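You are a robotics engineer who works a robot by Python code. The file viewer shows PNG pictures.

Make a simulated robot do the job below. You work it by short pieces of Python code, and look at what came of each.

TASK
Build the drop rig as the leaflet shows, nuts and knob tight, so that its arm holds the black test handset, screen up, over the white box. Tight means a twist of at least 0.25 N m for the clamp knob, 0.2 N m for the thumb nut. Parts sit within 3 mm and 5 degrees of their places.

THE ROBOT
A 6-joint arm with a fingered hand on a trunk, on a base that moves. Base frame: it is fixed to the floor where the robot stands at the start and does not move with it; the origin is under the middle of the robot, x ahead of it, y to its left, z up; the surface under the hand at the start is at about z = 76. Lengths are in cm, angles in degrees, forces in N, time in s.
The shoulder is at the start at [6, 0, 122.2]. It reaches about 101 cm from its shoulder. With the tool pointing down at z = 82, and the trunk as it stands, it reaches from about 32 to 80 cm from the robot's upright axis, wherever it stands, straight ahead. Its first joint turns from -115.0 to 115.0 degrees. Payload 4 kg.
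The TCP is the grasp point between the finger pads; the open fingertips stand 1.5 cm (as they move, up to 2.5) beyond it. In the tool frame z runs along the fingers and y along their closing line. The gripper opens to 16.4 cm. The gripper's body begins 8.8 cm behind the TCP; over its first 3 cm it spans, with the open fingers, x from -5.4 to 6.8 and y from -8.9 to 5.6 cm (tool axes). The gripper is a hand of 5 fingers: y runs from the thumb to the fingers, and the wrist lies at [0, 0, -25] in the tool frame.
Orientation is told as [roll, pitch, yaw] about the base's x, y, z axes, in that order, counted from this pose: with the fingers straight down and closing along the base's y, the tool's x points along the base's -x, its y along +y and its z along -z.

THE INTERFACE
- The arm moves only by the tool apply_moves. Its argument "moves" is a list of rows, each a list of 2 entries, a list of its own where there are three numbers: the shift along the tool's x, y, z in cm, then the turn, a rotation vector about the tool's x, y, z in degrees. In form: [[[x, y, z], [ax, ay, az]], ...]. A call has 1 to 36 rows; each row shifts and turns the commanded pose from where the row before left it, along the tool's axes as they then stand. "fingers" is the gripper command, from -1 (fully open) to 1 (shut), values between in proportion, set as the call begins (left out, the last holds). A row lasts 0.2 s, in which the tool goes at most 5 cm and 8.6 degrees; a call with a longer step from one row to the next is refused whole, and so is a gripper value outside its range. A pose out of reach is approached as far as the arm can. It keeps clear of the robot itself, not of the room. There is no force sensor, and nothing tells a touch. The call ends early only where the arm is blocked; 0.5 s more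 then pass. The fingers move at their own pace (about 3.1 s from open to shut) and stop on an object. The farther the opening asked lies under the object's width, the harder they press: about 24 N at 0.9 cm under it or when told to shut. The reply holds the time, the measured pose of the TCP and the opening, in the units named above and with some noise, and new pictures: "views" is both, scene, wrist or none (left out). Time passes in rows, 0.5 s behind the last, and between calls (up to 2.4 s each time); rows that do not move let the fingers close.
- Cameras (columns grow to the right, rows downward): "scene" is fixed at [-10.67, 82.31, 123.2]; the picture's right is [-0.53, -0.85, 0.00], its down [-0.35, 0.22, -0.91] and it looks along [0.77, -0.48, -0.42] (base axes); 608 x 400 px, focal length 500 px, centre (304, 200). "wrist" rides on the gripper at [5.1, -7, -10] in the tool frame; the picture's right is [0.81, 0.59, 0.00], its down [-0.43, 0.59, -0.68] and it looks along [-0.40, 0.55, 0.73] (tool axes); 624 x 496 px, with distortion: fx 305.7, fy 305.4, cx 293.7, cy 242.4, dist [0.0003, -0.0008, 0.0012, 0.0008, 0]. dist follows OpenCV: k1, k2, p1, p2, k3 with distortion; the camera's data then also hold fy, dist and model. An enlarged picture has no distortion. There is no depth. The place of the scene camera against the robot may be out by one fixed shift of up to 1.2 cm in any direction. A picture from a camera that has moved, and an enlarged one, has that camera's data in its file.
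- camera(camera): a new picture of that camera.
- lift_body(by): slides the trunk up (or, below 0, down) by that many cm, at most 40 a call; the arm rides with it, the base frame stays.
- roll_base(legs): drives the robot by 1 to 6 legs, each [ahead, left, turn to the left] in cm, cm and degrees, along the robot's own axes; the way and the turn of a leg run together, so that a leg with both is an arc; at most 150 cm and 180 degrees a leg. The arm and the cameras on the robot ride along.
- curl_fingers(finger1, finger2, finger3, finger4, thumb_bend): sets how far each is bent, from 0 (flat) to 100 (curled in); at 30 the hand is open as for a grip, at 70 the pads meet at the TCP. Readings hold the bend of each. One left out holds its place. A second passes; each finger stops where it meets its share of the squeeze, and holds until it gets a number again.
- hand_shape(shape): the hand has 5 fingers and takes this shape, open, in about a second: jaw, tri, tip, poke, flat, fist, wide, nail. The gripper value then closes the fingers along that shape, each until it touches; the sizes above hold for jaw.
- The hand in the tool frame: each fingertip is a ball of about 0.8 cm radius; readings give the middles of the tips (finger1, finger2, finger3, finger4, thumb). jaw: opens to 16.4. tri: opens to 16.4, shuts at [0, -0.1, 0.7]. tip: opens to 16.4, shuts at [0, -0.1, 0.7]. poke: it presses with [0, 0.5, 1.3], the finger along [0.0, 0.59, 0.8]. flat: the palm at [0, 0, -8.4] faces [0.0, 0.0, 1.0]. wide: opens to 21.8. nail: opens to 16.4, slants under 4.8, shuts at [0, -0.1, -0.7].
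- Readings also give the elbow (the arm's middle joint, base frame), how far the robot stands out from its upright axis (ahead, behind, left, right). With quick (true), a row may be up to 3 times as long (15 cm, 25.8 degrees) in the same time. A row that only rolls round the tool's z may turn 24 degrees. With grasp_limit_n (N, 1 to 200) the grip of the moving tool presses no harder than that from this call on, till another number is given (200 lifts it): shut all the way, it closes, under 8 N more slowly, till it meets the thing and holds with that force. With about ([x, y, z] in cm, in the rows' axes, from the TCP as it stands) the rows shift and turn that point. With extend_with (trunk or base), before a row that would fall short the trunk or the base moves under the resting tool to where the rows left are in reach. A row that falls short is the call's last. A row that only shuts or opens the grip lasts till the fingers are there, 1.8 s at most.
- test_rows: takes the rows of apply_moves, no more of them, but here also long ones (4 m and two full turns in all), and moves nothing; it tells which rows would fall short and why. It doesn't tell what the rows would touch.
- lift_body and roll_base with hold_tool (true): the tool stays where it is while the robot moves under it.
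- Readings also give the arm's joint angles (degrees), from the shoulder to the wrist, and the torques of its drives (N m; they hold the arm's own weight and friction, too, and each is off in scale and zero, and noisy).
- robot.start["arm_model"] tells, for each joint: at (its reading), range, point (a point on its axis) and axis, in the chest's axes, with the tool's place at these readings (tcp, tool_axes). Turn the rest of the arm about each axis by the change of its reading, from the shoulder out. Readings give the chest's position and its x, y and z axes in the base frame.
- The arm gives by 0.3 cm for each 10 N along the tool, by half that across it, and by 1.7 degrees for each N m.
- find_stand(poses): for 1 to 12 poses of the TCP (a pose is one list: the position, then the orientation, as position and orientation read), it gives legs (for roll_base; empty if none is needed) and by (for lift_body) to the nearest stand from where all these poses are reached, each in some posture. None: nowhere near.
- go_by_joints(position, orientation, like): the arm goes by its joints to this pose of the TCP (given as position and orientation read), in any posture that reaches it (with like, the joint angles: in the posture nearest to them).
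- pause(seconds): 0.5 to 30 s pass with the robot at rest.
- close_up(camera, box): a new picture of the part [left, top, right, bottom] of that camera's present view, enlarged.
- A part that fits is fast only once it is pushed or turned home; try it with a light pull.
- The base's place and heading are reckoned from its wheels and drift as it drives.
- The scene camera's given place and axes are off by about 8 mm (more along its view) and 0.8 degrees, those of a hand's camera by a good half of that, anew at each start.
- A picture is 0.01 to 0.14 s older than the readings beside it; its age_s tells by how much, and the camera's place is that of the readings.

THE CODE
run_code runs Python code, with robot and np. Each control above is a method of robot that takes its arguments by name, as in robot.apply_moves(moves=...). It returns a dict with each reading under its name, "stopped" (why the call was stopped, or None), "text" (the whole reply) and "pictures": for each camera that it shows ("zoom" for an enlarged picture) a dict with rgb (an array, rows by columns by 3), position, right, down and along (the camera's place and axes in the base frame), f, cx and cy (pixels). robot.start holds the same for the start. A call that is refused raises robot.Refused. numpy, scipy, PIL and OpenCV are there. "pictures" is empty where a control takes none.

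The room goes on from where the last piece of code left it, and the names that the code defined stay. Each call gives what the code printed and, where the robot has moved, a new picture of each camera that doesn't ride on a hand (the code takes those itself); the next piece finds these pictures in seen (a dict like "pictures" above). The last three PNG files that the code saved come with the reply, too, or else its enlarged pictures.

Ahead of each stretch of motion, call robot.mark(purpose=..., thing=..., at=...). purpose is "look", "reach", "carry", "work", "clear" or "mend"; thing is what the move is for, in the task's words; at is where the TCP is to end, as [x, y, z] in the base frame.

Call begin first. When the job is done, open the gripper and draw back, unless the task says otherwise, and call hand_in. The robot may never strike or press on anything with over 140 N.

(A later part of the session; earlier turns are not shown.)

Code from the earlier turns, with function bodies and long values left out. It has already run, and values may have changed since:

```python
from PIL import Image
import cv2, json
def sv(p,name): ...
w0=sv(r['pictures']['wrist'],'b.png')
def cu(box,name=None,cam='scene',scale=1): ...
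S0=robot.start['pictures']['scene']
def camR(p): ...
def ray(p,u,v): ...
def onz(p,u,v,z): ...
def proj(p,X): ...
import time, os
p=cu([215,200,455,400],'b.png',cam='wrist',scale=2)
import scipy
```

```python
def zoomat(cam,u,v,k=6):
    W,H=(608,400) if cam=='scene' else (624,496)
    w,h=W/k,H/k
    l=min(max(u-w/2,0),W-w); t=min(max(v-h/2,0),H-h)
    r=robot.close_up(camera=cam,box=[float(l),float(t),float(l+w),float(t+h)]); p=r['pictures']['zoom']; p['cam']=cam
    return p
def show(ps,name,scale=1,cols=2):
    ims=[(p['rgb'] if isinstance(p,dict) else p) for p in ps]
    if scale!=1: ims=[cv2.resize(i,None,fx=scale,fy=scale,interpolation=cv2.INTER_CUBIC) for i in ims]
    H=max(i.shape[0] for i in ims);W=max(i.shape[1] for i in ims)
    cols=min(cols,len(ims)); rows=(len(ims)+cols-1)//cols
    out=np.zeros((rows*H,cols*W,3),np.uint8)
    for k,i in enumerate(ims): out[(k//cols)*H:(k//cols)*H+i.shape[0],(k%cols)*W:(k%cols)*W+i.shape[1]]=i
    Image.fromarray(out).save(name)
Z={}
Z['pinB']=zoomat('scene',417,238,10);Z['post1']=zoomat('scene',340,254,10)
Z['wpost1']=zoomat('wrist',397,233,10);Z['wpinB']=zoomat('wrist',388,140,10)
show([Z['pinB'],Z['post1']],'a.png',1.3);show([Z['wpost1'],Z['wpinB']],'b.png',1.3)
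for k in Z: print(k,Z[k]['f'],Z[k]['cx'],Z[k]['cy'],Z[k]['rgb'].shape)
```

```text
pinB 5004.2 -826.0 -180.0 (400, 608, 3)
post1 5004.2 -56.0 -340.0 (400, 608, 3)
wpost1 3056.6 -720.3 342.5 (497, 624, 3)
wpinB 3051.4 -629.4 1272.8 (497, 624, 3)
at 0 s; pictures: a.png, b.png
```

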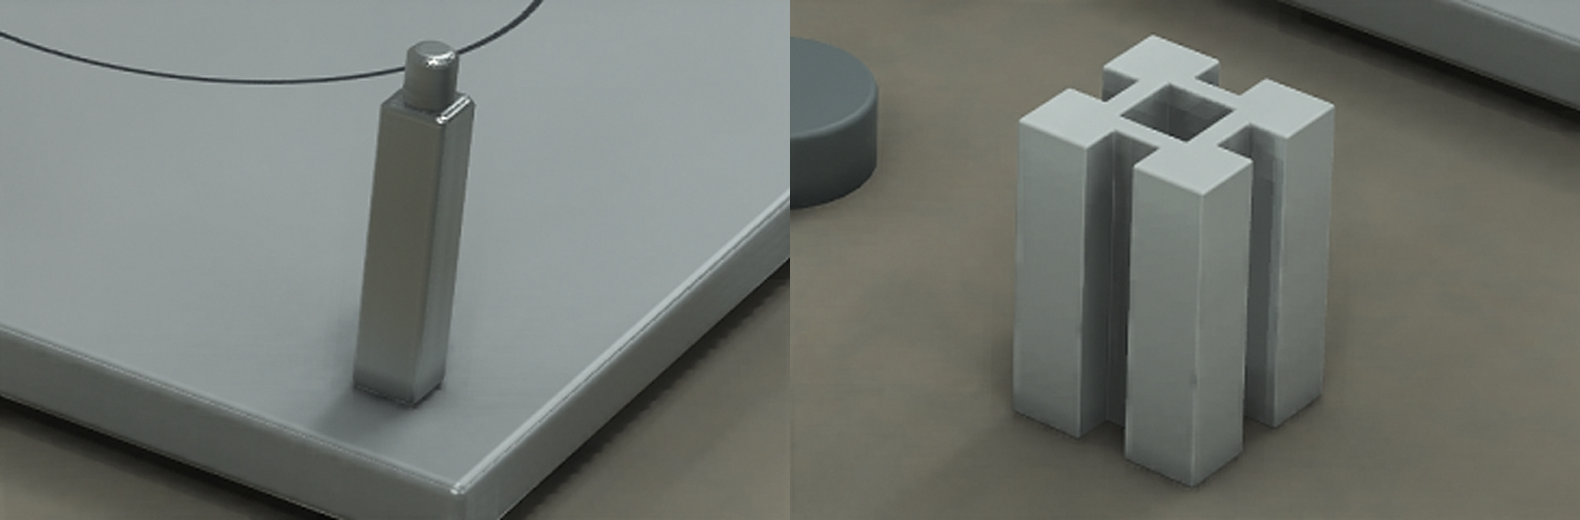

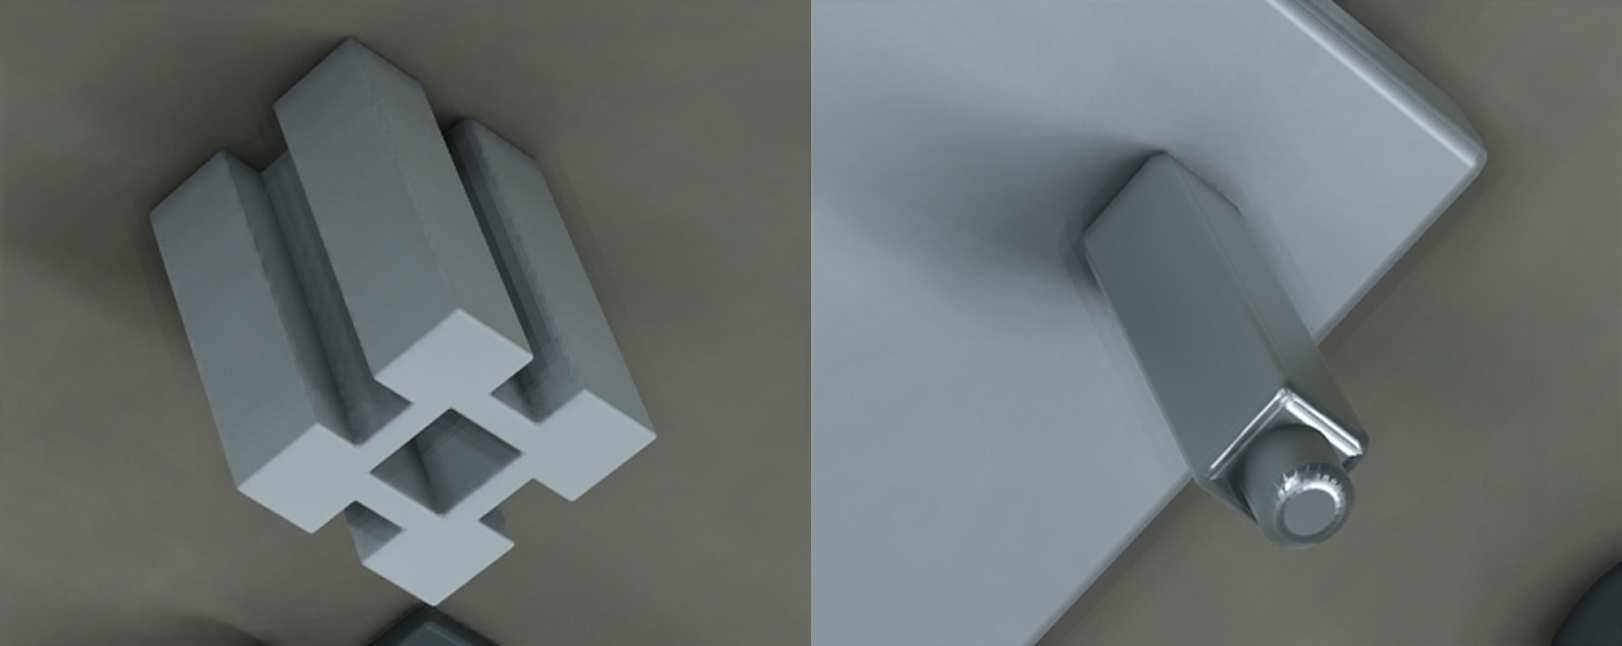

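```python
src = r'''
import numpy as np, cv2, fnmatch
from PIL import Image
from scipy.spatial.transform import Rotation as Rot
from scipy.ndimage import map_coordinates
D=np.pi/180
def rv(v):
    return cv2.Rodrigues(np.asarray(v,float)*D)[0]
def Rz(a):
    c,s=np.cos(a*D),np.sin(a*D); return np.array([[c,-s,0],[s,c,0],[0,0,1.]])
R0=np.diag([-1.,1,-1])
def ori2R(o): return Rot.from_euler('xyz',o,degrees=True).as_matrix()@R0
def R2ori(R): return Rot.from_matrix(R@R0).as_euler('xyz',degrees=True)
def logR(R): return Rot.from_matrix(R).as_rotvec()/D
def unit(v):
    v=np.asarray(v,float); return v/np.maximum(np.linalg.norm(v,axis=-1,keepdims=True),1e-12)
def orth(R):
    u,s,vt=np.linalg.svd(R); return u@vt
def H(R=None,t=None):
    M=np.eye(4)
    if R is not None: M[:3,:3]=R
    if t is not None: M[:3,3]=t
    return M
def inv(M): return H(M[:3,:3].T,-M[:3,:3].T@M[:3,3])
def ap(M,X): return np.asarray(X,float)@M[:3,:3].T+M[:3,3]
if 'P' not in globals():
    P={}; PRI={}; OBJ={}; PICS=[]; OBS={}; G={'epoch':0,'shot':0}
K6=['x','y','z','a','b','c']
def p6(n): return [n+'.'+k for k in K6]
def new6(n,vals=(0,)*6,sig=None):
    for i,k in enumerate(p6(n)):
        P[k]=float(vals[i])
        if sig is not None and sig[i]: PRI[k]=(float(vals[i]),sig[i])
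        elif k in PRI: del PRI[k]
def get6(n): return np.array([P[k] for k in p6(n)])
def H6(n):
    v=get6(n); return H(rv([v[3],v[4],0])@Rz(v[5]),v[:3])
def set6(n,M):
    z=M[:3,2]; ax=np.cross([0,0,1.],z); s=np.linalg.norm(ax); w=ax/s*np.arctan2(s,z[2])/D if s>1e-9 else np.zeros(3)
    Y=rv(w).T@M[:3,:3]
    for k,v in zip(p6(n),list(M[:3,3])+[w[0],w[1],np.arctan2(Y[1,0],Y[0,0])/D]): P[k]=float(v)
def EH(e):
    c=G['c%d'%e]; return H(None,c)@H6('E%d'%e)@H(None,-c)
def toolH(p):
    M=p['T'].copy(); N=H6('s%d'%p['shot']); M[:3,:3]=N[:3,:3]@M[:3,:3]; M[:3,3]+=N[:3,3]
    return EH(p['epoch'])@M
def camH(p):
    if p['cam']=='scene':
        N=H6('S'); return H(N[:3,:3]@p['C'][:3,:3],p['C'][:3,3]+N[:3,3])
    return toolH(p)@G['mount']@H6('W')
def tooldeps(p): return p6('s%d'%p['shot'])+p6('E%d'%p['epoch'])
def camdeps(p): return p6('S') if p['cam']=='scene' else p6('W')+tooldeps(p)
FLIP=H(R0)
def objH(n,p=None):
    o=OBJ[n]; par=o['parent']
    if par is None: return H6(n)
    if par=='tool': return toolH(p)@FLIP@H6(n)
    return objH(par,p)@H6(n)
def objdeps(n,p):
    o=OBJ[n]; par=o['parent']; d=p6(n)
    if par=='tool': d+=tooldeps(p)
    elif par: d+=objdeps(par,p)
    return d
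def pj(p,X,C=None):
    C=camH(p) if C is None else C
    c=(np.asarray(X,float)-C[:3,3])@C[:3,:3]
    z=np.maximum(c[...,2],1e-3)
    return np.stack([p['cx']+p['f']*c[...,0]/z,p['cy']+p.get('fy',p['f'])*c[...,1]/z],-1)
def rayof(p,u,v):
    C=camH(p); return C[:3,3],unit(C[:3,:3]@[(u-p['cx'])/p['f'],(v-p['cy'])/p.get('fy',p['f']),1.])
def atz(p,u,v,z):
    o,d=rayof(p,u,v); return o+d*(z-o[2])/d[2]
def tri(*obs):
    A=np.zeros((3,3));b=np.zeros(3);rs=[rayof(*o) for o in obs]
    for o,d in rs:
        M=np.eye(3)-np.outer(d,d);A+=M;b+=M@o
    X=np.linalg.solve(A,b); return X,[round(float(np.linalg.norm(np.cross(X-o,d))),3) for o,d in rs]
# ---------- models
class Mod:
    def __init__(s): s.e=[]; s.sol=[]
    def add(s,C,T,r,n1,n2,kind,w):
        n=len(C); f=lambda a:np.broadcast_to(np.asarray(a,float),(n,3))
        s.e.append(np.concatenate([C,f(T),f(n1),f(n2),np.full((n,1),r),np.full((n,1),kind),np.full((n,1),w)],1))
    def seg(s,a,b,n1,n2,n,r=0,kind=0,w=1):
        a=np.asarray(a,float);b=np.asarray(b,float); t=((np.arange(n)+.5)/n*.8+.1)[:,None]
        s.add(a+(b-a)*t,unit(b-a),r,n1,n2,kind,w)
    def prism(s,loops,z0,z1,n=3,nv=8,r=0,M=None,wb=.4,wt=1,wv=1,crease=True):
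        # outer loop ccw, holes cw; r only for convex shapes
        k0=len(s.e); Z=np.array([0,0,1.]); kind=0 if crease else 3
        for L in loops:
            L=np.asarray(L,float); m=len(L); E=unit(np.roll(L,-1,0)-L); N=np.stack([E[:,1],-E[:,0],0*E[:,0]],1); Np=np.roll(N,1,0)
            Lc=L-r*((N+Np)/(1+(N*Np).sum(1))[:,None])[:,:2]
            for i in range(m):
                a=Lc[i];b=Lc[(i+1)%m]; ni=n[i%len(n)] if hasattr(n,'__len__') else n
                if wt: s.seg([*a,z1-r],[*b,z1-r],N[i],Z,ni,r,kind,wt)
                if wb: s.seg([*a,z0+r],[*b,z0+r],N[i],-Z,ni,r,kind,wb)
                if wv and np.cross(Np[i],N[i])[2]>0: s.seg([*a,z0+r],[*a,z1-r],N[i],Np[i],nv,r,kind,wv)
        if M is not None:
            for e in s.e[k0:]:
                e[:,:3]=ap(M,e[:,:3])
                for j in (3,6,9): e[:,j:j+3]=e[:,j:j+3]@M[:3,:3].T
        s.sol.append(([np.asarray(L,float) for L in loops],z0,z1,M,r))
    def box(s,x0,x1,y0,y1,z0,z1,**k): s.prism([[(x0,y0),(x1,y0),(x1,y1),(x0,y1)]],z0,z1,**k)
    def ring(s,x,y,R,z,up,n=24,r=0,w=1,kind=0,hole=False):
        a=np.arange(n)*2*np.pi/n; N=np.stack([np.cos(a),np.sin(a),0*a],1); T=np.stack([-np.sin(a),np.cos(a),0*a],1)
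        s.add(np.array([x,y,z-up*r])+N*(R-r),T,r,-N if hole else N,[0,0,up],kind,w)
    def cyl(s,x,y,R,z0,z1,n=24,nv=5,r=0,wb=.4,wt=1,wv=1,crease=True):
        kind=0 if crease else 3
        if wt: s.ring(x,y,R,z1,1,n,r,wt,kind)
        if wb: s.ring(x,y,R,z0,-1,n,r,wb,kind)
        if wv:
            for k in (1,2): s.seg([x,y,z0+r],[x,y,z1-r],[1,0,0],[1,0,0],nv,R,k,wv)
        a=np.arange(16)*np.pi/8
        s.sol.append(([np.stack([x+R*np.cos(a),y+R*np.sin(a)],1)],z0,z1,None,r))
    def done(s): s.A=np.concatenate(s.e); return s
def sq(h,cw=False):
    L=[(-h,-h),(h,-h),(h,h),(-h,h)]; return L[::-1] if cw else L
MODELS=globals().get('MODELS',{}); _mc={}
def model(n):
    fn,dims=MODELS[OBJ[n]['model']]; key=(fn,)+tuple(P[d] for d in dims)
    if key not in _mc:
        if len(_mc)>600: _mc.clear()
        _mc[key]=fn(*key[1:]).done()
    return _mc[key]
def defmodel(name,fn,**dims):
    for k,v in dims.items(): P.setdefault(name+'_'+k,float(v))
    MODELS[name]=(fn,[name+'_'+k for k in dims])
def newobj(n,mod,pose,parent=None,sig=None):
    OBJ[n]=dict(model=mod,parent=parent); new6(n,pose,sig)
def hidden(X,cam,sols,M):
    out=np.zeros(len(X),bool)
    for loops,z0,z1,Mp,r in sols:
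        Mi=inv(M if Mp is None else M@Mp); x=ap(Mi,X); c=ap(Mi,cam); d=unit(c-x); L=np.linalg.norm(c-x,axis=1)
        A=np.concatenate(loops);B=np.concatenate([np.roll(l,-1,0) for l in loops]);E=B-A
        eps=0.03
        den=d[:,None,0]*E[None,:,1]-d[:,None,1]*E[None,:,0]; den=np.where(abs(den)<1e-9,1e-9,den)
        w=A[None]-x[:,None,:2]; t=(w[...,0]*E[None,:,1]-w[...,1]*E[None,:,0])/den; u=(w[...,0]*d[:,None,1]-w[...,1]*d[:,None,0])/den
        z=x[:,None,2]+t*d[:,None,2]
        out|=((t>eps)&(t<L[:,None])&(u>=0)&(u<=1)&(z>z0+1e-3)&(z<z1-1e-3)).any(1)
        for zz in (z0,z1):
            t=(zz-x[:,2])/np.where(abs(d[:,2])<1e-9,1e-9,d[:,2]); q=x[:,:2]+t[:,None]*d[:,:2]
            cr=((A[None,:,1]>q[:,None,1])!=(B[None,:,1]>q[:,None,1]))&(q[:,None,0]<A[None,:,0]+(q[:,None,1]-A[None,:,1])*E[None,:,0]/np.where(abs(E[:,1])<1e-12,1e-12,E[:,1])[None])
            out|=(t>eps)&(t<L)&(cr.sum(1)%2==1)
    return out
def visible(p,n,others=()):
    m=model(n);A=m.A;M=objH(n,p);C=camH(p);cl=ap(inv(M),C[:3,3])
    v=unit(cl-A[:,:3]);T=A[:,3:6];n1=A[:,6:9];n2=A[:,9:12];r=A[:,12];k=A[:,13]
    f1=(n1*v).sum(1);f2=(n2*v).sum(1);s=unit(np.cross(T,v));mid=unit(n1+n2)
    sil=(f1>0)!=(f2>0); cre=(f1>0)&(f2>0)
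    off=np.where(sil[:,None],s*np.sign((s*mid).sum(1))[:,None],mid)
    off[k==1]=s[k==1];off[k==2]=-s[k==2]
    ok=(sil&((k==0)|(k==3)))|(cre&(k==0))|(k==1)|(k==2)
    X=ap(M,A[:,:3]+off*r[:,None]); uv=pj(p,X,C); h,w=p['rgb'].shape[:2]
    ok&=(uv[:,0]>4)&(uv[:,0]<w-4)&(uv[:,1]>4)&(uv[:,1]<h-4)&(((X-C[:3,3])@C[:3,2])>1)
    i=np.nonzero(ok)[0]
    if len(i):
        lift=np.where((k[i]==1)|(k[i]==2),r[i]*1.03,r[i]*1.5)+0.02
        Xl=ap(M,A[i,:3]+off[i]*lift[:,None]); hd=hidden(Xl,C[:3,3],m.sol,M)
        for o in others:
            if o!=n: hd|=hidden(Xl,C[:3,3],model(o).sol,objH(o,p))
        i=i[~hd]
    t=pj(p,X[i]+0.01*T[i]@M[:3,:3].T,C)-uv[i]
    return i,off[i],uv[i],unit(t),np.linalg.norm(X[i]-C[:3,3],axis=1)/p['f']
def prep(p):
    if 'blur' not in p: p['blur']=cv2.GaussianBlur(np.sqrt(p['rgb'].astype(np.float32)+8)*20,(0,0),1.0)
    return p['blur']
def search(p,n,rng,others=(),thr=1.2,teal=True,sel=None):
    i,off,uv,t,sc=visible(p,n,others)
    if sel is not None and len(i):
        q=sel(model(n).A[i]); i,off,uv,t,sc=i[q],off[q],uv[q],t[q],sc[q]
    if len(i)==0: OBS.pop((p['id'],n),None); return 0
    nn=np.stack([-t[:,1],t[:,0]],1); Rr=np.maximum(rng/sc,2.5); Rm=int(np.ceil(Rr.max()))+2
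    s=np.arange(-Rm,Rm+.01,.5 if Rm<25 else 1.); ds=s[1]-s[0]; tt=np.array([-3,-1.5,0,1.5,3]); im=prep(p)
    q=uv[:,None,None,:]+nn[:,None,None,:]*s[None,:,None,None]+t[:,None,None,:]*tt[None,None,:,None]-.5
    pr=np.stack([map_coordinates(im[...,c],[q[...,1],q[...,0]],order=1,mode='nearest').mean(2) for c in range(3)],-1)
    k=int(round(1/ds)); g=np.zeros(pr.shape[:2]); g[:,k:-k]=np.sqrt((((pr[:,2*k:]-pr[:,:-2*k])/2)**2).mean(-1))
    pk=np.zeros_like(g,bool); pk[:,1:-1]=(g[:,1:-1]>=g[:,:-2])&(g[:,1:-1]>g[:,2:])
    scv=np.sqrt(g)*pk*(g>thr)*(abs(s)[None]<=Rr[:,None])*np.exp(-.5*(s[None]/Rr[:,None])**2*1.5)
    j=scv.argmax(1); a=np.arange(len(j)); ok=scv[a,j]>0; j=np.clip(j,1,len(s)-2)
    y0,y1,y2=g[a,j-1],g[a,j],g[a,j+1]; sp=s[j]+ds*np.clip(.5*(y0-y2)/np.minimum(y0-2*y1+y2,-1e-9),-1,1)
    m=uv+nn*sp[:,None]; h,w=im.shape[:2]; ok&=(m[:,0]>2)&(m[:,0]<w-2)&(m[:,1]>2)&(m[:,1]<h-2)
    mi=np.clip(m.astype(int),0,[w-1,h-1])
    if teal:
        if 'teal' not in p:
            b=cv2.GaussianBlur(p['rgb'].astype(np.float32),(0,0),1.5)+4
            p['teal']=cv2.dilate(((b[...,1]>1.45*b[...,0])&(b[...,1]>0.8*b[...,2])).astype(np.uint8),np.ones((9,9),np.uint8))>0
        ok&=~p['teal'][mi[:,1],mi[:,0]]
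    if 'mask' in p: ok&=~p['mask'][mi[:,1],mi[:,0]]
    wgt=model(n).A[i,14]*np.minimum(y1/4,1)**.5/np.sqrt(0.5**2+(0.008/sc)**2)
    OBS[(p['id'],n)]=dict(i=i[ok],off=off[ok],m=m[ok],n=nn[ok],w=wgt[ok],sc=sc[ok],nvis=len(i))
    return int(ok.sum())
def resid(key):
    p=PICS[key[0]];n=key[1];o=OBS[key];A=model(n).A[o['i']]
    return ((pj(p,ap(objH(n,p),A[:,:3]+o['off']*A[:,12:13]))-o['m'])*o['n']).sum(1)
def expand(free):
    out=[]
    for f in free.split() if isinstance(free,str) else free:
        if ':' in f:
            n,ks=f.split(':'); out+=[n+'.'+k for k in ks]
        elif f in P: out.append(f)
        elif f+'.x' in P: out+=p6(f)
        else:
            l=fnmatch.filter(list(P),f); assert l,f; out+=l
    return list(dict.fromkeys(out))
SD={}
def solve(keys,free,it=4,c=2.0,extra=None):
    fr=expand(free);ix={k:i for i,k in enumerate(fr)};N=len(fr); keys=[k for k in keys if k in OBS and len(OBS[k]['i'])]
    for _ in range(it):
        Hs=np.eye(N)*1e-3;g=np.zeros(N)
        for key in keys:
            p=PICS[key[0]];n=key[1];o=OBS[key]
            dep=[d for d in dict.fromkeys(camdeps(p)+objdeps(n,p)+MODELS[OBJ[n]['model']][1]) if d in ix]
            if not dep: continue
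            r=resid(key);J=np.zeros((len(r),len(dep)))
            for j,d in enumerate(dep):
                v=P[d];P[d]=v+1e-4;J[:,j]=(resid(key)-r)/1e-4;P[d]=v
            w=o['w']**2/(1+(r*o['w']/c)**2)*0.25; ii=[ix[d] for d in dep]
            Hs[np.ix_(ii,ii)]+=J.T@(J*w[:,None]);g[ii]+=J.T@(w*r)
        if extra is not None:
            r=extra();J=np.zeros((len(r),N))
            for j,d in enumerate(fr):
                v=P[d];P[d]=v+1e-4;J[:,j]=(extra()-r)/1e-4;P[d]=v
            Hs+=J.T@J;g+=J.T@r
        for k,i in ix.items():
            if k in PRI: Hs[i,i]+=1/PRI[k][1]**2;g[i]+=(P[k]-PRI[k][0])/PRI[k][1]**2
        dx=-np.linalg.solve(Hs,g)
        for k,i in ix.items(): P[k]+=dx[i]
    sd=np.sqrt(np.diag(np.linalg.inv(Hs)))
    for k,i in ix.items(): SD[k]=sd[i]
def fit(pics,objs,free,rngs=(.3,.15,.08,.04),others=(),quiet=False,keep=(),extra=None,**kw):
    objs=objs.split() if isinstance(objs,str) else list(objs); others=others.split() if isinstance(others,str) else list(others)
    keys=[(p['id'],n) for p in pics for n in objs]
    for rng in rngs:
        for p in pics:
            for n in objs: search(p,n,rng,objs+others,**kw)
        solve(keys+[k for k in keep if k not in keys],free,it=3,c=max(2.0,rng*30),extra=extra)
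    if not quiet: report(keys,free)
    return keys
def report(keys,free=()):
    s=''
    for k in keys:
        if k in OBS and len(OBS[k]['i']):
            r=resid(k);s+='%s%d/%s %d/%d %.2fmm; '%(PICS[k[0]]['cam'][0],k[0],k[1],len(r),OBS[k]['nvis'],10*np.median(abs(r*OBS[k]['sc'])))
    if s: print(s)
    if free: print(' '.join('%s=%.3f(%.3f)'%(k,P[k],SD.get(k,0)) for k in expand(free)))
def overlay(p,objs,scale=1,others=(),obs=False):
    objs=objs.split() if isinstance(objs,str) else list(objs); others=others.split() if isinstance(others,str) else list(others)
    im=cv2.resize(p['rgb'],None,fx=scale,fy=scale,interpolation=cv2.INTER_CUBIC) if scale!=1 else p['rgb'].copy()
    f=lambda q:tuple(int(round((x*scale-.5)*16)) for x in q)
    for n in objs:
        i,off,uv,t,sc=visible(p,n,objs+others)
        for q,tt in zip(uv,t): cv2.line(im,f(q-tt*2),f(q+tt*2),(255,0,0),1,cv2.LINE_AA,4)
        if obs and (p['id'],n) in OBS:
            for q in OBS[(p['id'],n)]['m']: cv2.circle(im,f(q),12,(255,255,0),-1,cv2.LINE_AA,4)
    return im
'''
open('vis.py','w').write(src); exec(src)
LAST={k:robot.start[k] for k in robot.start if k not in('pictures','text','arm_model')}
def givenH(p): return H(orth(np.array([p['right'],p['down'],p['along']],float).T),p['position'])
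T0=H(ori2R(LAST['orientation']),LAST['position'])
Mm=inv(T0)@givenH(w0); print(Mm)
```

```text
[[  0.81   -0.431  -0.398   5.128]
 [  0.587   0.595   0.549  -6.948]
 [  0.     -0.679   0.735 -10.079]
 [  0.      0.      0.      1.   ]]
at 0 s; pictures: none, as the robot has not moved
```

```python
src2=r'''
def reg(p,cam):
    p['cam']=cam; p['id']=len(PICS); p['C']=givenH(p); p['epoch']=G['epoch']; p['shot']=G['shot']
    p['T']=p['C']@inv(G['mount']) if cam=='wrist' else H(ori2R(LAST['orientation']),LAST['position'])
    if 's%d.x'%p['shot'] not in P: new6('s%d'%p['shot'],sig=(.03,.03,.03,.06,.06,.06))
    PICS.append(p); return p
def snap(cam,box):
    return reg(robot.close_up(camera=cam,box=[float(b) for b in box])['pictures']['zoom'],cam)
def zat(cam,u,v,k=6):
    W,Hh=(608,400) if cam=='scene' else (624,496)
    w,h=W/k,Hh/k
    l=min(max(u-w/2,0),W-w); t=min(max(v-h/2,0),Hh-h)
    return snap(cam,[l,t,l+w,t+h])
def virt(cam):
    T=H(ori2R(LAST['orientation']),LAST['position'])
    if 's%d.x'%G['shot'] not in P: new6('s%d'%G['shot'],sig=(.03,.03,.03,.06,.06,.06))
    if cam=='scene': return dict(cam=cam,C=givenH(S0),f=500.4,cx=304,cy=200,T=T,shot=G['shot'],epoch=G['epoch'])
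    return dict(cam=cam,T=T,f=305.7,cx=293.7,cy=242.4,shot=G['shot'],epoch=G['epoch'])
def look(cam,X,k=6):
    u,v=pj(virt(cam),X); return zat(cam,u,v,k)
def m_plate(x0,x1,hy,t,R,px,py,pw,ph,sr,sh,cx,cw,ch,tr,th):
    m=Mod(); m.box(x0,x1,-hy,hy,-t,0,n=40,nv=1,r=.15,wb=0,wv=0,crease=False)
    m.ring(0,0,R,0,1,0); m.ring(0,0,.6,0,1,0)
    for sx in (-1,1):
        for sy in (-1,1):
            x,y=sx*px,sy*py
            m.box(x-pw/2,x+pw/2,y-pw/2,y+pw/2,-.1,ph,n=2,nv=12,r=.1,wb=0,crease=False)
            m.cyl(x,y,sr,ph-.1,ph+sh,n=16,nv=4,r=.15,wb=0,crease=False)
    m.box(cx-cw/2,cx+cw/2,-cw/2,cw/2,-.1,ch,n=3,nv=40,r=.15,wb=0,crease=False)
    m.cyl(cx,0,tr,ch-.1,ch+th,n=12,nv=0,r=.12,wb=0,wv=0,crease=False)
    return m
def m_dot(R):
    m=Mod(); a=np.arange(32)*np.pi/16; N=np.stack([np.cos(a),np.sin(a),0*a],1)
    m.add(N*R,np.stack([-np.sin(a),np.cos(a),0*a],1),0,[0,0,1],[0,0,1],0,1); return m
def m_post(w,h,sw,sd,hw):
    a=w/2;s=sw/2;L=[]
    for k in range(4):
        R=Rz(90*k)[:2,:2]; L+=[R@np.array(q) for q in [(a,-a),(a,-s),(a-sd,-s),(a-sd,s),(a,s)]]
    m=Mod(); m.prism([L,sq(hw/2,True)],0,h,n=3,nv=8); return m
def m_cap(R,h):
    m=Mod(); m.cyl(0,0,R,0,h,n=48,r=.08); return m
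'''
open('vis2.py','w').write(src2); exec(src2)
G['mount']=Mm; G['c0']=np.array([60,15,77.]); new6('E0'); new6('S',sig=(.8,.8,.8,.6,.6,.6)); new6('W',sig=(.35,.35,.35,.35,.35,.35))
defmodel('plate',m_plate,x0=-10.9,x1=17.2,hy=13.3,t=1.2,R=5,px=9.2,py=11.5,pw=1.0,ph=4.7,sr=.4,sh=.9,cx=14.5,cw=1.8,ch=20,tr=.4,th=1.8)
defmodel('dot',m_dot,R=.6); defmodel('post',m_post,w=3.4,h=5,sw=.9,sd=.7,hw=1.2); defmodel('cap',m_cap,R=1.6,h=1.2)
newobj('rig','plate',[58.9,14.8,77.2,0,0,20.5]); newobj('dot','dot',[0]*6,'rig')
sA=snap('scene',[285,100,500,262]); wA=snap('wrist',[130,0,450,330])
show([overlay(sA,'rig dot',2)],'a.png');show([overlay(wA,'rig dot',2)],'b.png')
print(sA['f'],sA['cx'],sA['cy'],wA['f'],wA['cx'],wA['cy'])
```

```text
1235.6 85.5 246.9 458.2 318.0 365.3
at 0 s; pictures: a.png, b.png
```

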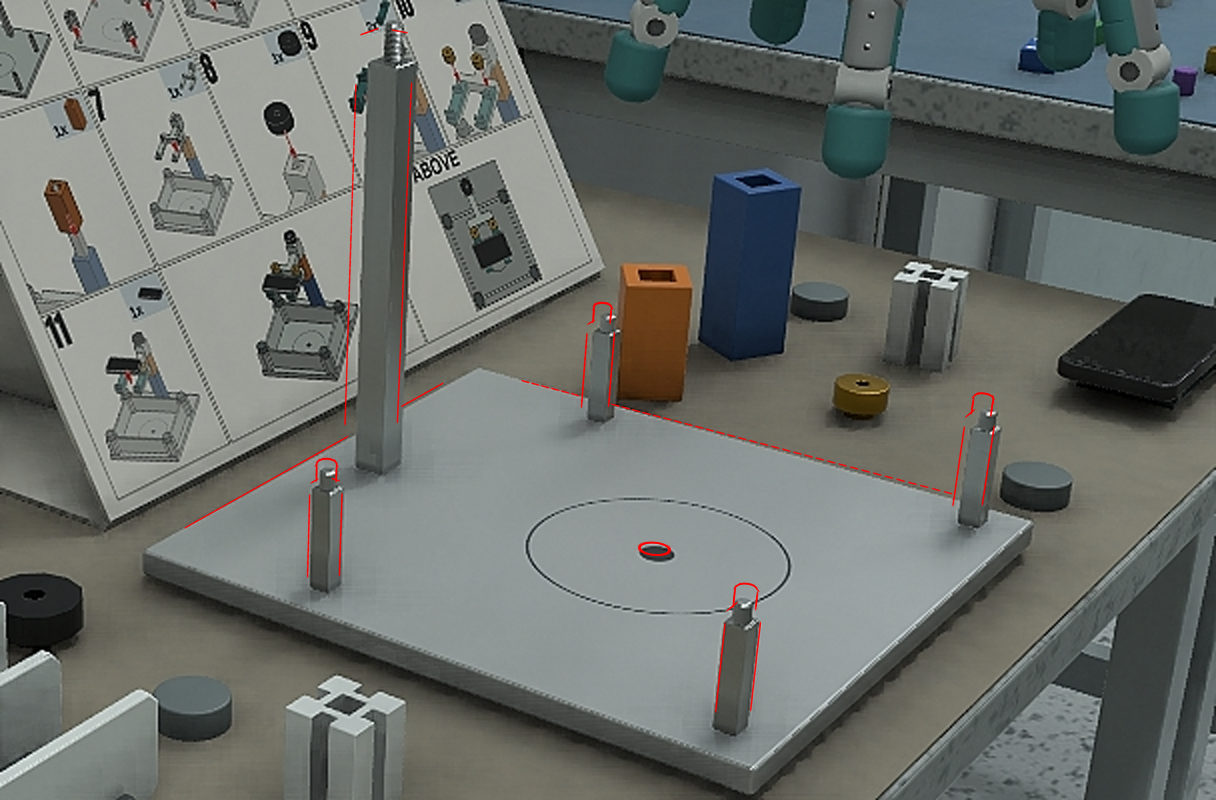

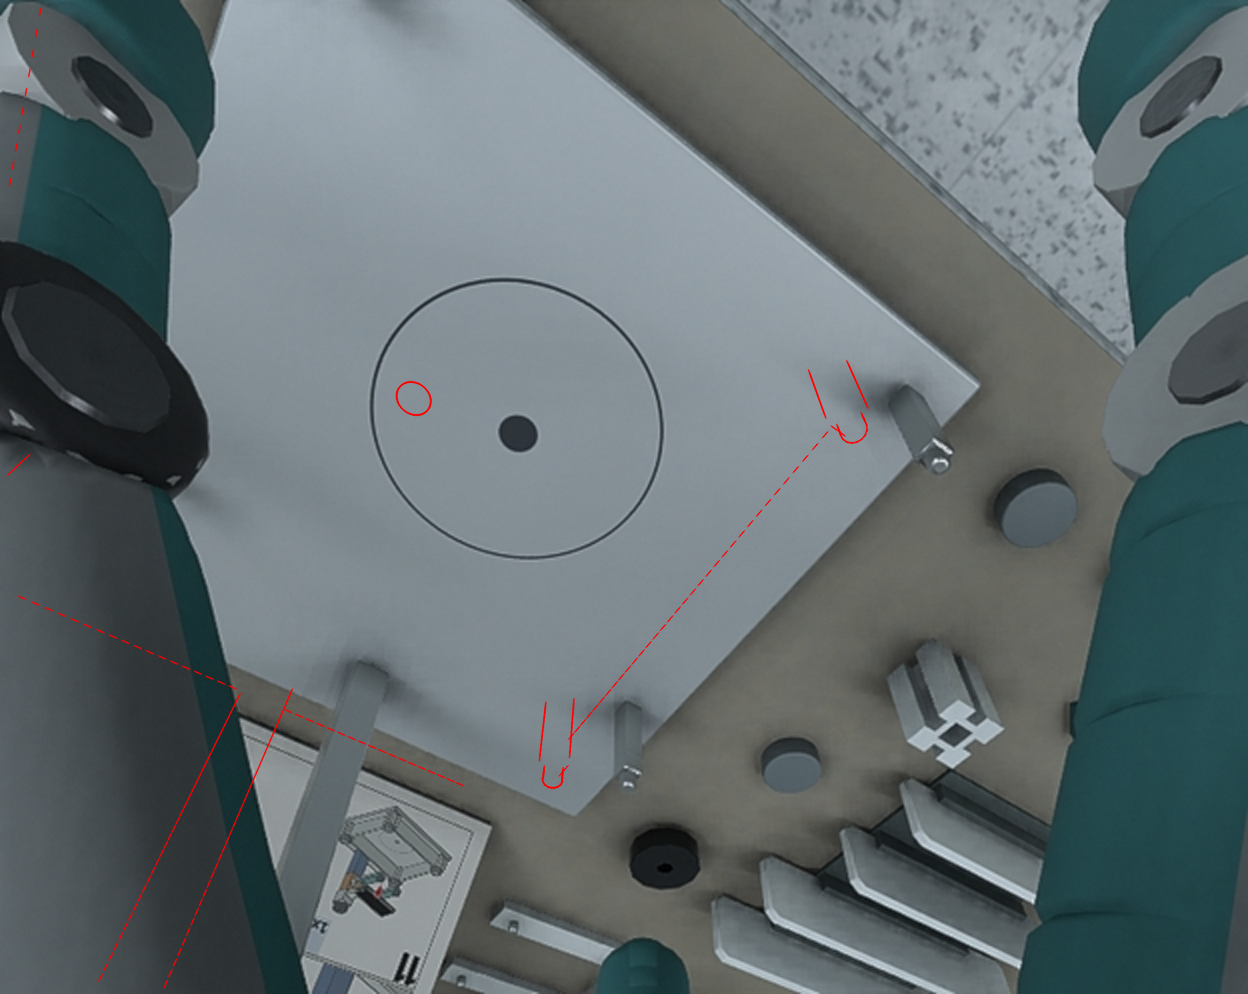

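```python
pts={'dot':([656,553],[518,433],lambda:[0,0,0]),
 'pB':([743,603],[940,466],lambda:[-P['plate_px'],P['plate_py'],P['plate_ph']+P['plate_sh']]),
 'pA':([328,470],[629,783],lambda:[P['plate_px'],P['plate_py'],P['plate_ph']+P['plate_sh']]),
 'pC':([988,412],None,lambda:[-P['plate_px'],-P['plate_py'],P['plate_ph']+P['plate_sh']]),
 'pD':([606,318],None,lambda:[P['plate_px'],-P['plate_py'],P['plate_ph']+P['plate_sh']]),
 'cB':([752,771],[980,385],lambda:[P['plate_x0'],P['plate_hy'],0]),
 'cA':([143,552],[574,816],lambda:[P['plate_x1'],P['plate_hy'],0]),
 'cC':([1033,522],None,lambda:[P['plate_x0'],-P['plate_hy'],0]),
 'cD':([479,368],None,lambda:[P['plate_x1'],-P['plate_hy'],0]),
 'top':([393,21],None,lambda:[P['plate_cx'],0,P['plate_ch']+P['plate_th']]),
 'colb':([378,466],[366,676],lambda:[P['plate_cx'],0,0]),
 'pBb':([731,727],[905,398],lambda:[-P['plate_px'],P['plate_py'],0]),
 'pAb':([325,585],[628,710],lambda:[P['plate_px'],P['plate_py'],0]),
 }
fr=[([346,704],[954,734]),([193,692],[792,771]),([35,594],[665,868])]
tipsW=ap(T0,np.array(LAST['fingertips'])); print(pj(sA,tipsW)*2)
def ex():
    r=[];M=objH('rig')
    for a,b,f in pts.values():
        X=ap(M,f())
        r+=list(pj(sA,X)-np.array(a)/2)
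        if b: r+=list(pj(wA,X)-np.array(b)/2)
    for a,b in fr:
        o1,d1=rayof(sA,a[0]/2,a[1]/2);o2,d2=rayof(wA,b[0]/2,b[1]/2); r.append((o1-o2)@unit(np.cross(d1,d2))/.1)
    return np.array(r)
solve([], 'S W rig:xyzc plate_px plate_py plate_ph plate_x0 plate_x1 plate_hy plate_cx plate_ch',it=8,extra=ex)
report([], 'S W rig:xyzc plate_px plate_py plate_ph plate_x0 plate_x1 plate_hy plate_cx plate_ch'); print(ex())
print(pj(sA,tipsW)*2)
tp=[look('scene',X,10) for X in tipsW]
ims=[]
for q,X in zip(tp,tipsW):
    im=q['rgb'].copy();u=pj(q,X);cv2.circle(im,(int(u[0]),int(u[1])),int(.8*q['f']/np.linalg.norm(X-camH(q)[:3,3])),(255,0,0),1);ims.append(im[:,104:504])
show(ims,'a.png',1,3)
```

```text
[[1111.273  155.61 ]
 [ 827.163  179.607]
 [ 611.893  102.589]
 [ 753.772   47.255]
 [1035.574   73.416]]
S.x=0.062(0.627) S.y=0.153(0.708) S.z=-0.691(0.432) S.a=0.245(0.164) S.b=0.249(0.134) S.c=0.382(0.299) W.x=-0.008(0.348) W.y=0.067(0.329) W.z=-0.118(0.328) W.a=-0.045(0.242) W.b=0.160(0.304) W.c=0.265(0.262) rig.x=56.558(0.427) rig.y=18.026(0.364) rig.z=77.388(0.483) rig.c=19.652(0.300) plate_px=8.927(0.092) plate_py=10.870(0.119) plate_ph=4.177(0.070) plate_x0=-10.821(0.115) plate_x1=16.714(0.184) plate_hy=12.812(0.137) plate_cx=13.906(0.155) plate_ch=18.210(0.214)
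[ 0.136  0.806  0.023 -0.122  0.152  0.08  -0.298 -0.866  0.02   0.665 -0.941  1.58  -0.048  0.511  0.647 -0.763  0.441 -1.486  0.882  0.426  0.331 -1.128
  0.532  0.083 -0.105 -0.706 -0.107 -0.252  0.027  0.001 -0.737  0.658  0.515 -0.338 -0.663  0.858 -0.331  0.456 -0.095  0.92  -0.333 -1.025 -0.393  0.907
 -0.641]
[[1139.311  121.092]
 [ 852.936  144.501]
 [ 635.75    68.767]
 [ 778.274   14.59 ]
 [1062.45    40.327]]
at 0 s; pictures: a.png
```

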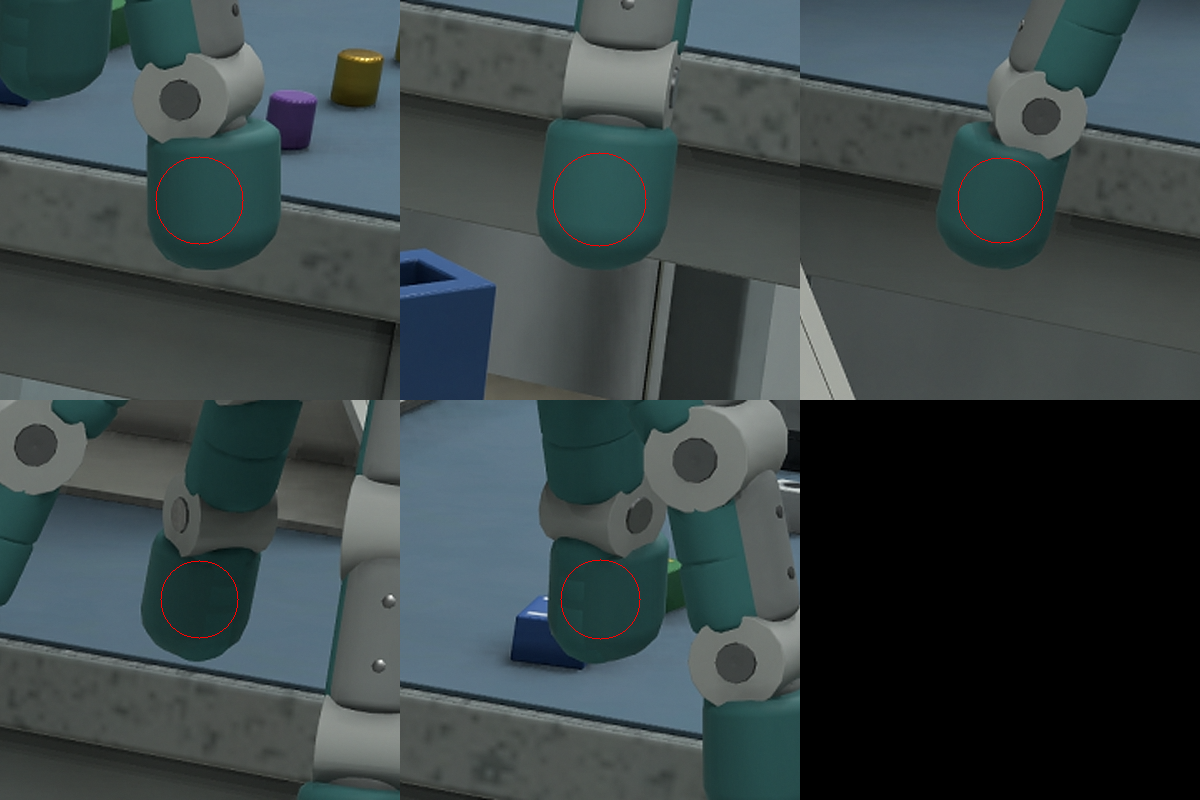

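```python
X,e=tri((sA,346/2,704/2),(wA,954/2,734/2));print(X,e); newobj('post1','post',[X[0],X[1],X[2]-4.8,0,0,30])
X,e=tri((sA,193/2,692/2),(wA,792/2,771/2));print(X,e); newobj('cap1','cap',[X[0],X[1],X[2]-1.2,0,0,0])
M=objH('rig'); px,py=P['plate_px'],P['plate_py']
sp=[look('scene',ap(M,x),6) for x in [(px,py,2),(-px,py,2),(-px,-py,2),(px,-py,2),(14,0,4),(14,0,15),(0,0,0)]]+[look('scene',get6('post1')[:3]+[3,0,2],6)]
wp=[look('wrist',ap(M,x),5) for x in [(px,py,2),(-px,py,2),(14,0,4),(0,0,0),(-10,0,0)]]+[look('wrist',get6('post1')[:3]+[0,0,2],5)]
q=wp[-1]; 
Zw=reg(Z['wpost1'],'wrist');Zs=reg(Z['post1'],'scene')
for a,b in [((1152-790,36),(433,604)),((1333-790,104),(238,488)),((1204-790,194),(460,310)),((1020-790,121),(656,435))]:
    print(atz(Zs,a[0]/1.3,a[1]/1.3,X[2]+3.6),atz(Zw,b[0]/1.3,b[1]/1.3,X[2]+3.6))
```

```text
[49.129 38.929 80.269] [0.02, 0.02]
[57.344 39.917 77.014] [0.045, 0.045]
[50.419 38.43  80.614] [49.98  40.462 80.614]
[47.717 37.471 80.614] [50.907 37.734 80.614]
[46.73  40.211 80.614] [48.166 36.815 80.614]
[49.473 41.16  80.614] [47.238 39.531 80.614]
at 0 s; pictures: 041_zoom.png, 042_zoom.png, 043_zoom.png
```

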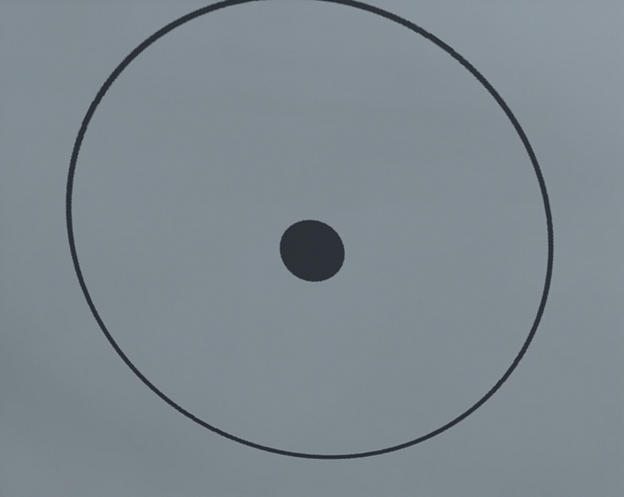

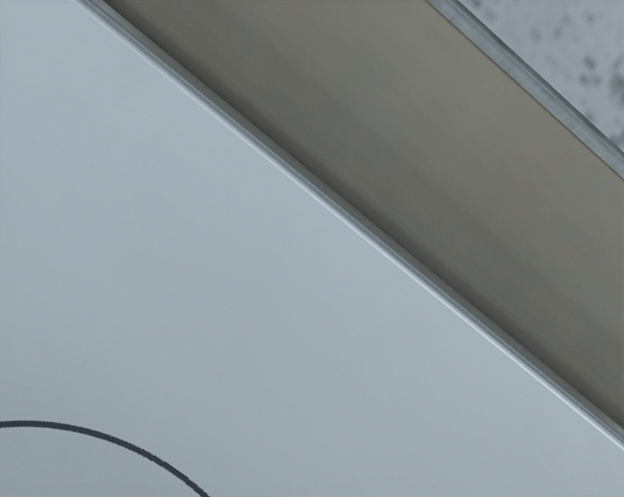

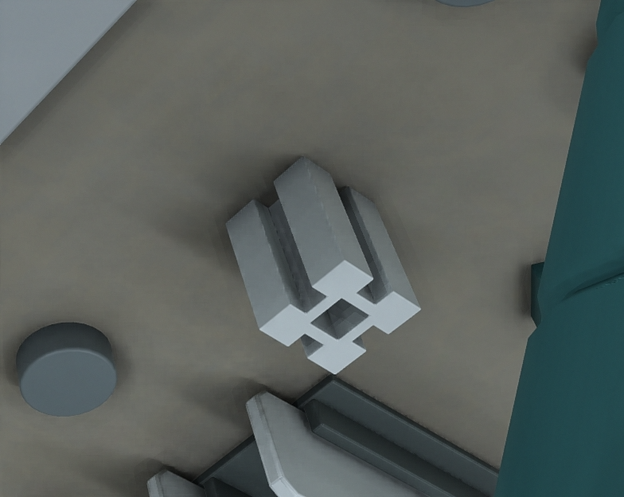

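```python
def nopic(): Image.fromarray(np.zeros((8,8,3),np.uint8)).save('z.png')
P.update(post_w=2.9,post_h=4.3,post_sw=.8,post_sd=.55,post_hw=1.05,cap_R=1.5,cap_h=1.1,plate_sr=.35,plate_sh=.8,plate_cw=1.6)
new6('post1',[49.13,38.93,80.27-4.3,0,0,19.3])
fit([Zs,Zw],'post1','post1:xyzc post_*',rngs=(.25,.15,.08,.05))
fit([sp[-1],wp[-1]],'cap1','cap1:xyz cap_*',rngs=(.3,.15,.08,.05))
fit(sp[:7]+wp[:5],'rig dot','rig:xyzc plate_x0 plate_x1 plate_hy plate_px plate_py plate_pw plate_ph plate_sr plate_sh plate_cx plate_cw plate_ch plate_th dot_R S',rngs=(.2,.12,.08,.05),keep=list(OBS))
show([overlay(Zs,'post1'),overlay(Zw,'post1'),overlay(sp[-1],'post1 cap1'),overlay(wp[-1],'post1 cap1')],'a.png')
show([overlay(q,'rig dot',obs=True) for q in (sp[0],sp[1],sp[2],sp[5],wp[0],wp[1])],'b.png')
```

```text
s22/post1 139/147 0.18mm; w21/post1 138/148 0.13mm; 
post1.x=49.109(0.003) post1.y=38.976(0.003) post1.z=75.874(0.015) post1.c=19.639(0.124) post_w=2.934(0.005) post_h=4.401(0.016) post_sw=0.734(0.007) post_sd=0.579(0.008) post_hw=1.083(0.016)
s14/cap1 74/82 0.18mm; w20/cap1 79/81 0.22mm; 
cap1.x=57.350(0.008) cap1.y=40.019(0.007) cap1.z=75.795(0.022) cap_R=1.478(0.005) cap_h=1.208(0.022)
s7/rig 87/87 0.08mm; s8/rig 41/42 0.05mm; s8/dot 32/32 0.04mm; s9/rig 73/83 0.08mm; s10/rig 118/120 0.10mm; s11/rig 160/162 0.09mm; s12/rig 56/57 0.06mm; s13/rig 68/69 0.07mm; s13/dot 32/32 0.07mm; w15/rig 58/65 0.06mm; w16/rig 50/56 0.08mm; w17/rig 78/86 0.09mm; w18/dot 32/32 0.05mm; 
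rig.x=56.556(0.006) rig.y=18.024(0.004) rig.z=77.459(0.010) rig.c=19.662(0.019) plate_x0=-8.788(31.153) plate_x1=16.752(0.010) plate_hy=12.833(0.010) plate_px=8.914(0.004) plate_py=10.897(0.006) plate_pw=0.970(0.004) plate_ph=4.383(0.014) plate_sr=0.343(0.004) plate_sh=0.549(0.015) plate_cx=13.876(0.008) plate_cw=1.557(0.004) plate_ch=18.341(0.023) plate_th=1.573(0.028) dot_R=0.710(0.004) S.x=0.085(0.034) S.y=0.205(0.027) S.z=-0.743(0.041) S.a=0.190(0.021) S.b=0.233(0.021) S.c=0.378(0.021)
at 0 s; pictures: a.png, b.png
```

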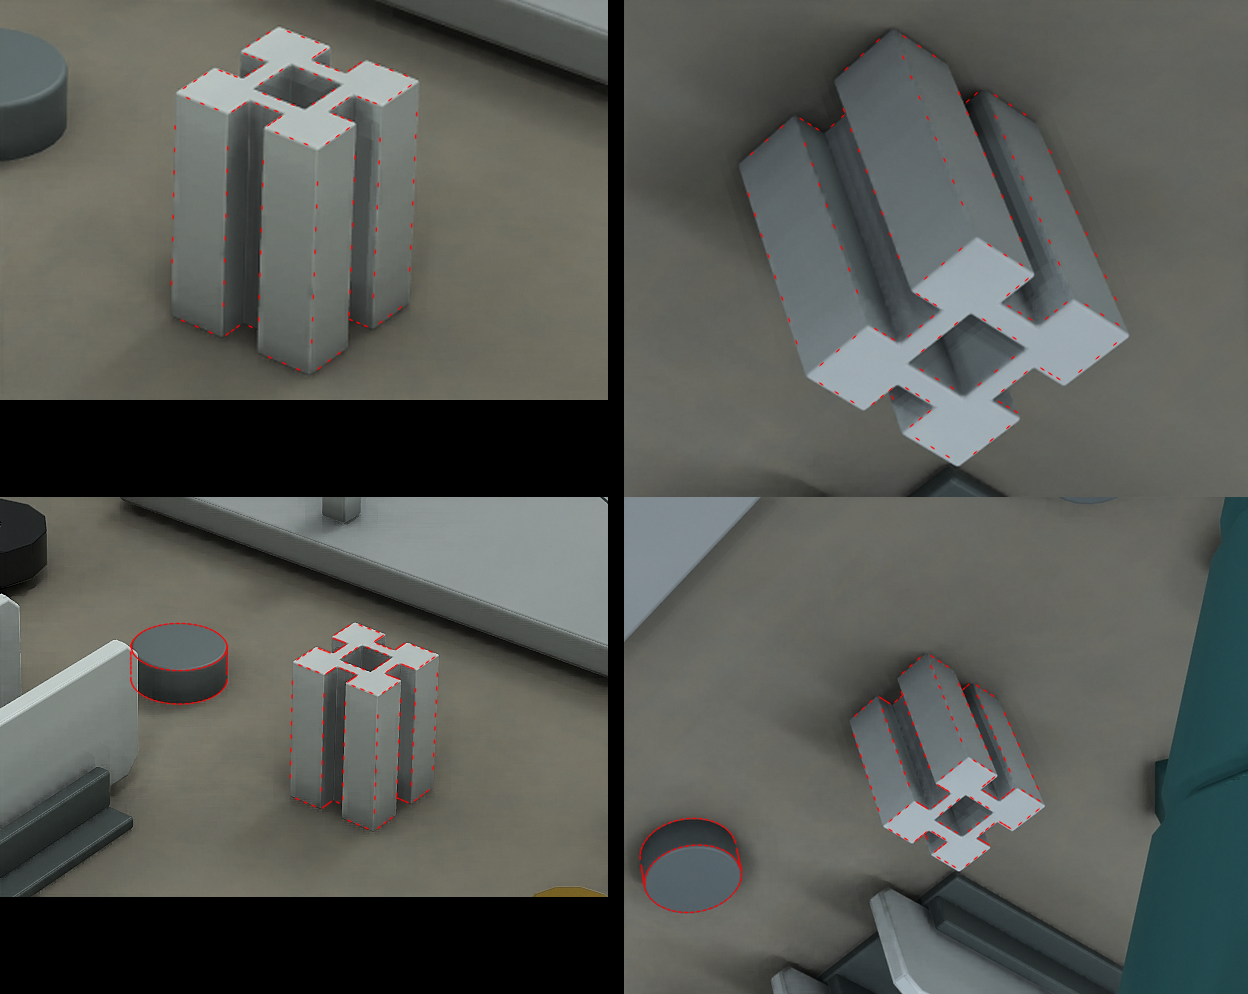

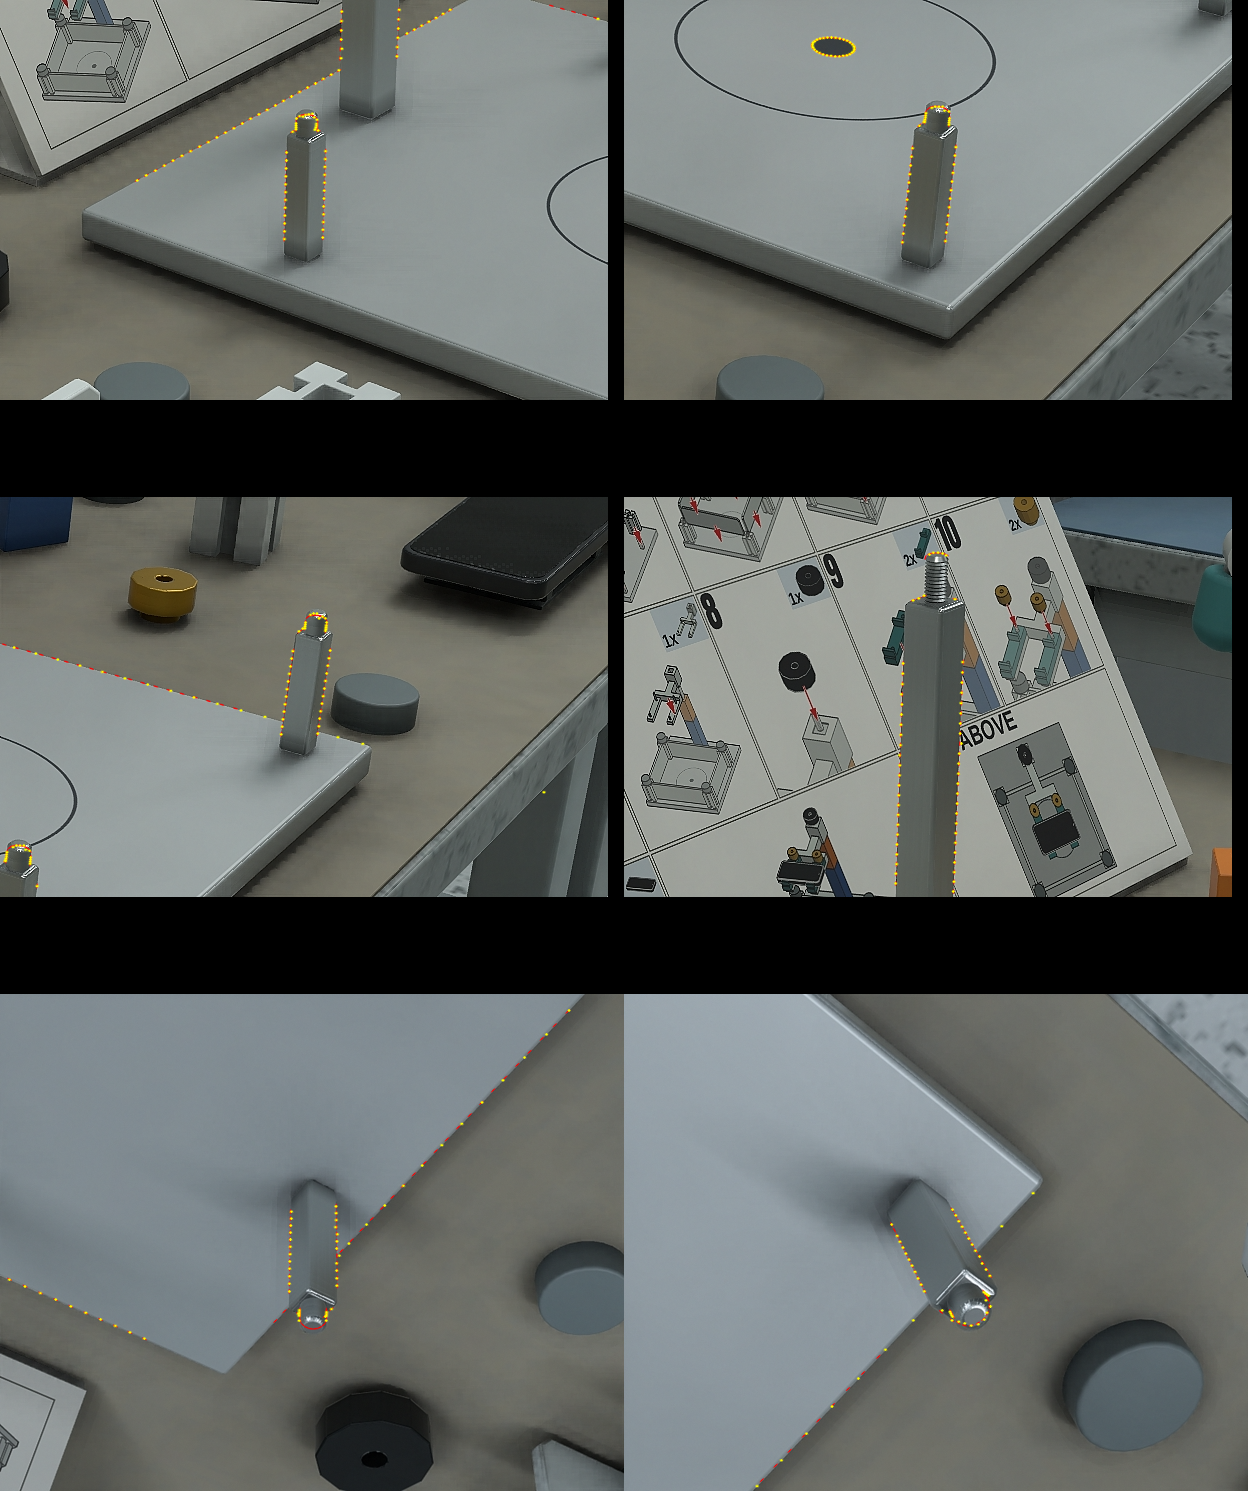

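```python
P['plate_x0']=-10.9;P['plate_sh']=.8
sW=snap('scene',[155,205,315,310]); wW=snap('wrist',[300,240,440,352])
sArm=snap('scene',[155,180,265,252]); wArm=snap('wrist',[222,280,345,378])
show([sW],'a.png',2);show([wW],'b.png',2);show([sArm],'c.png',2)
```

```text
at 0 s; pictures: a.png, b.png, c.png
```

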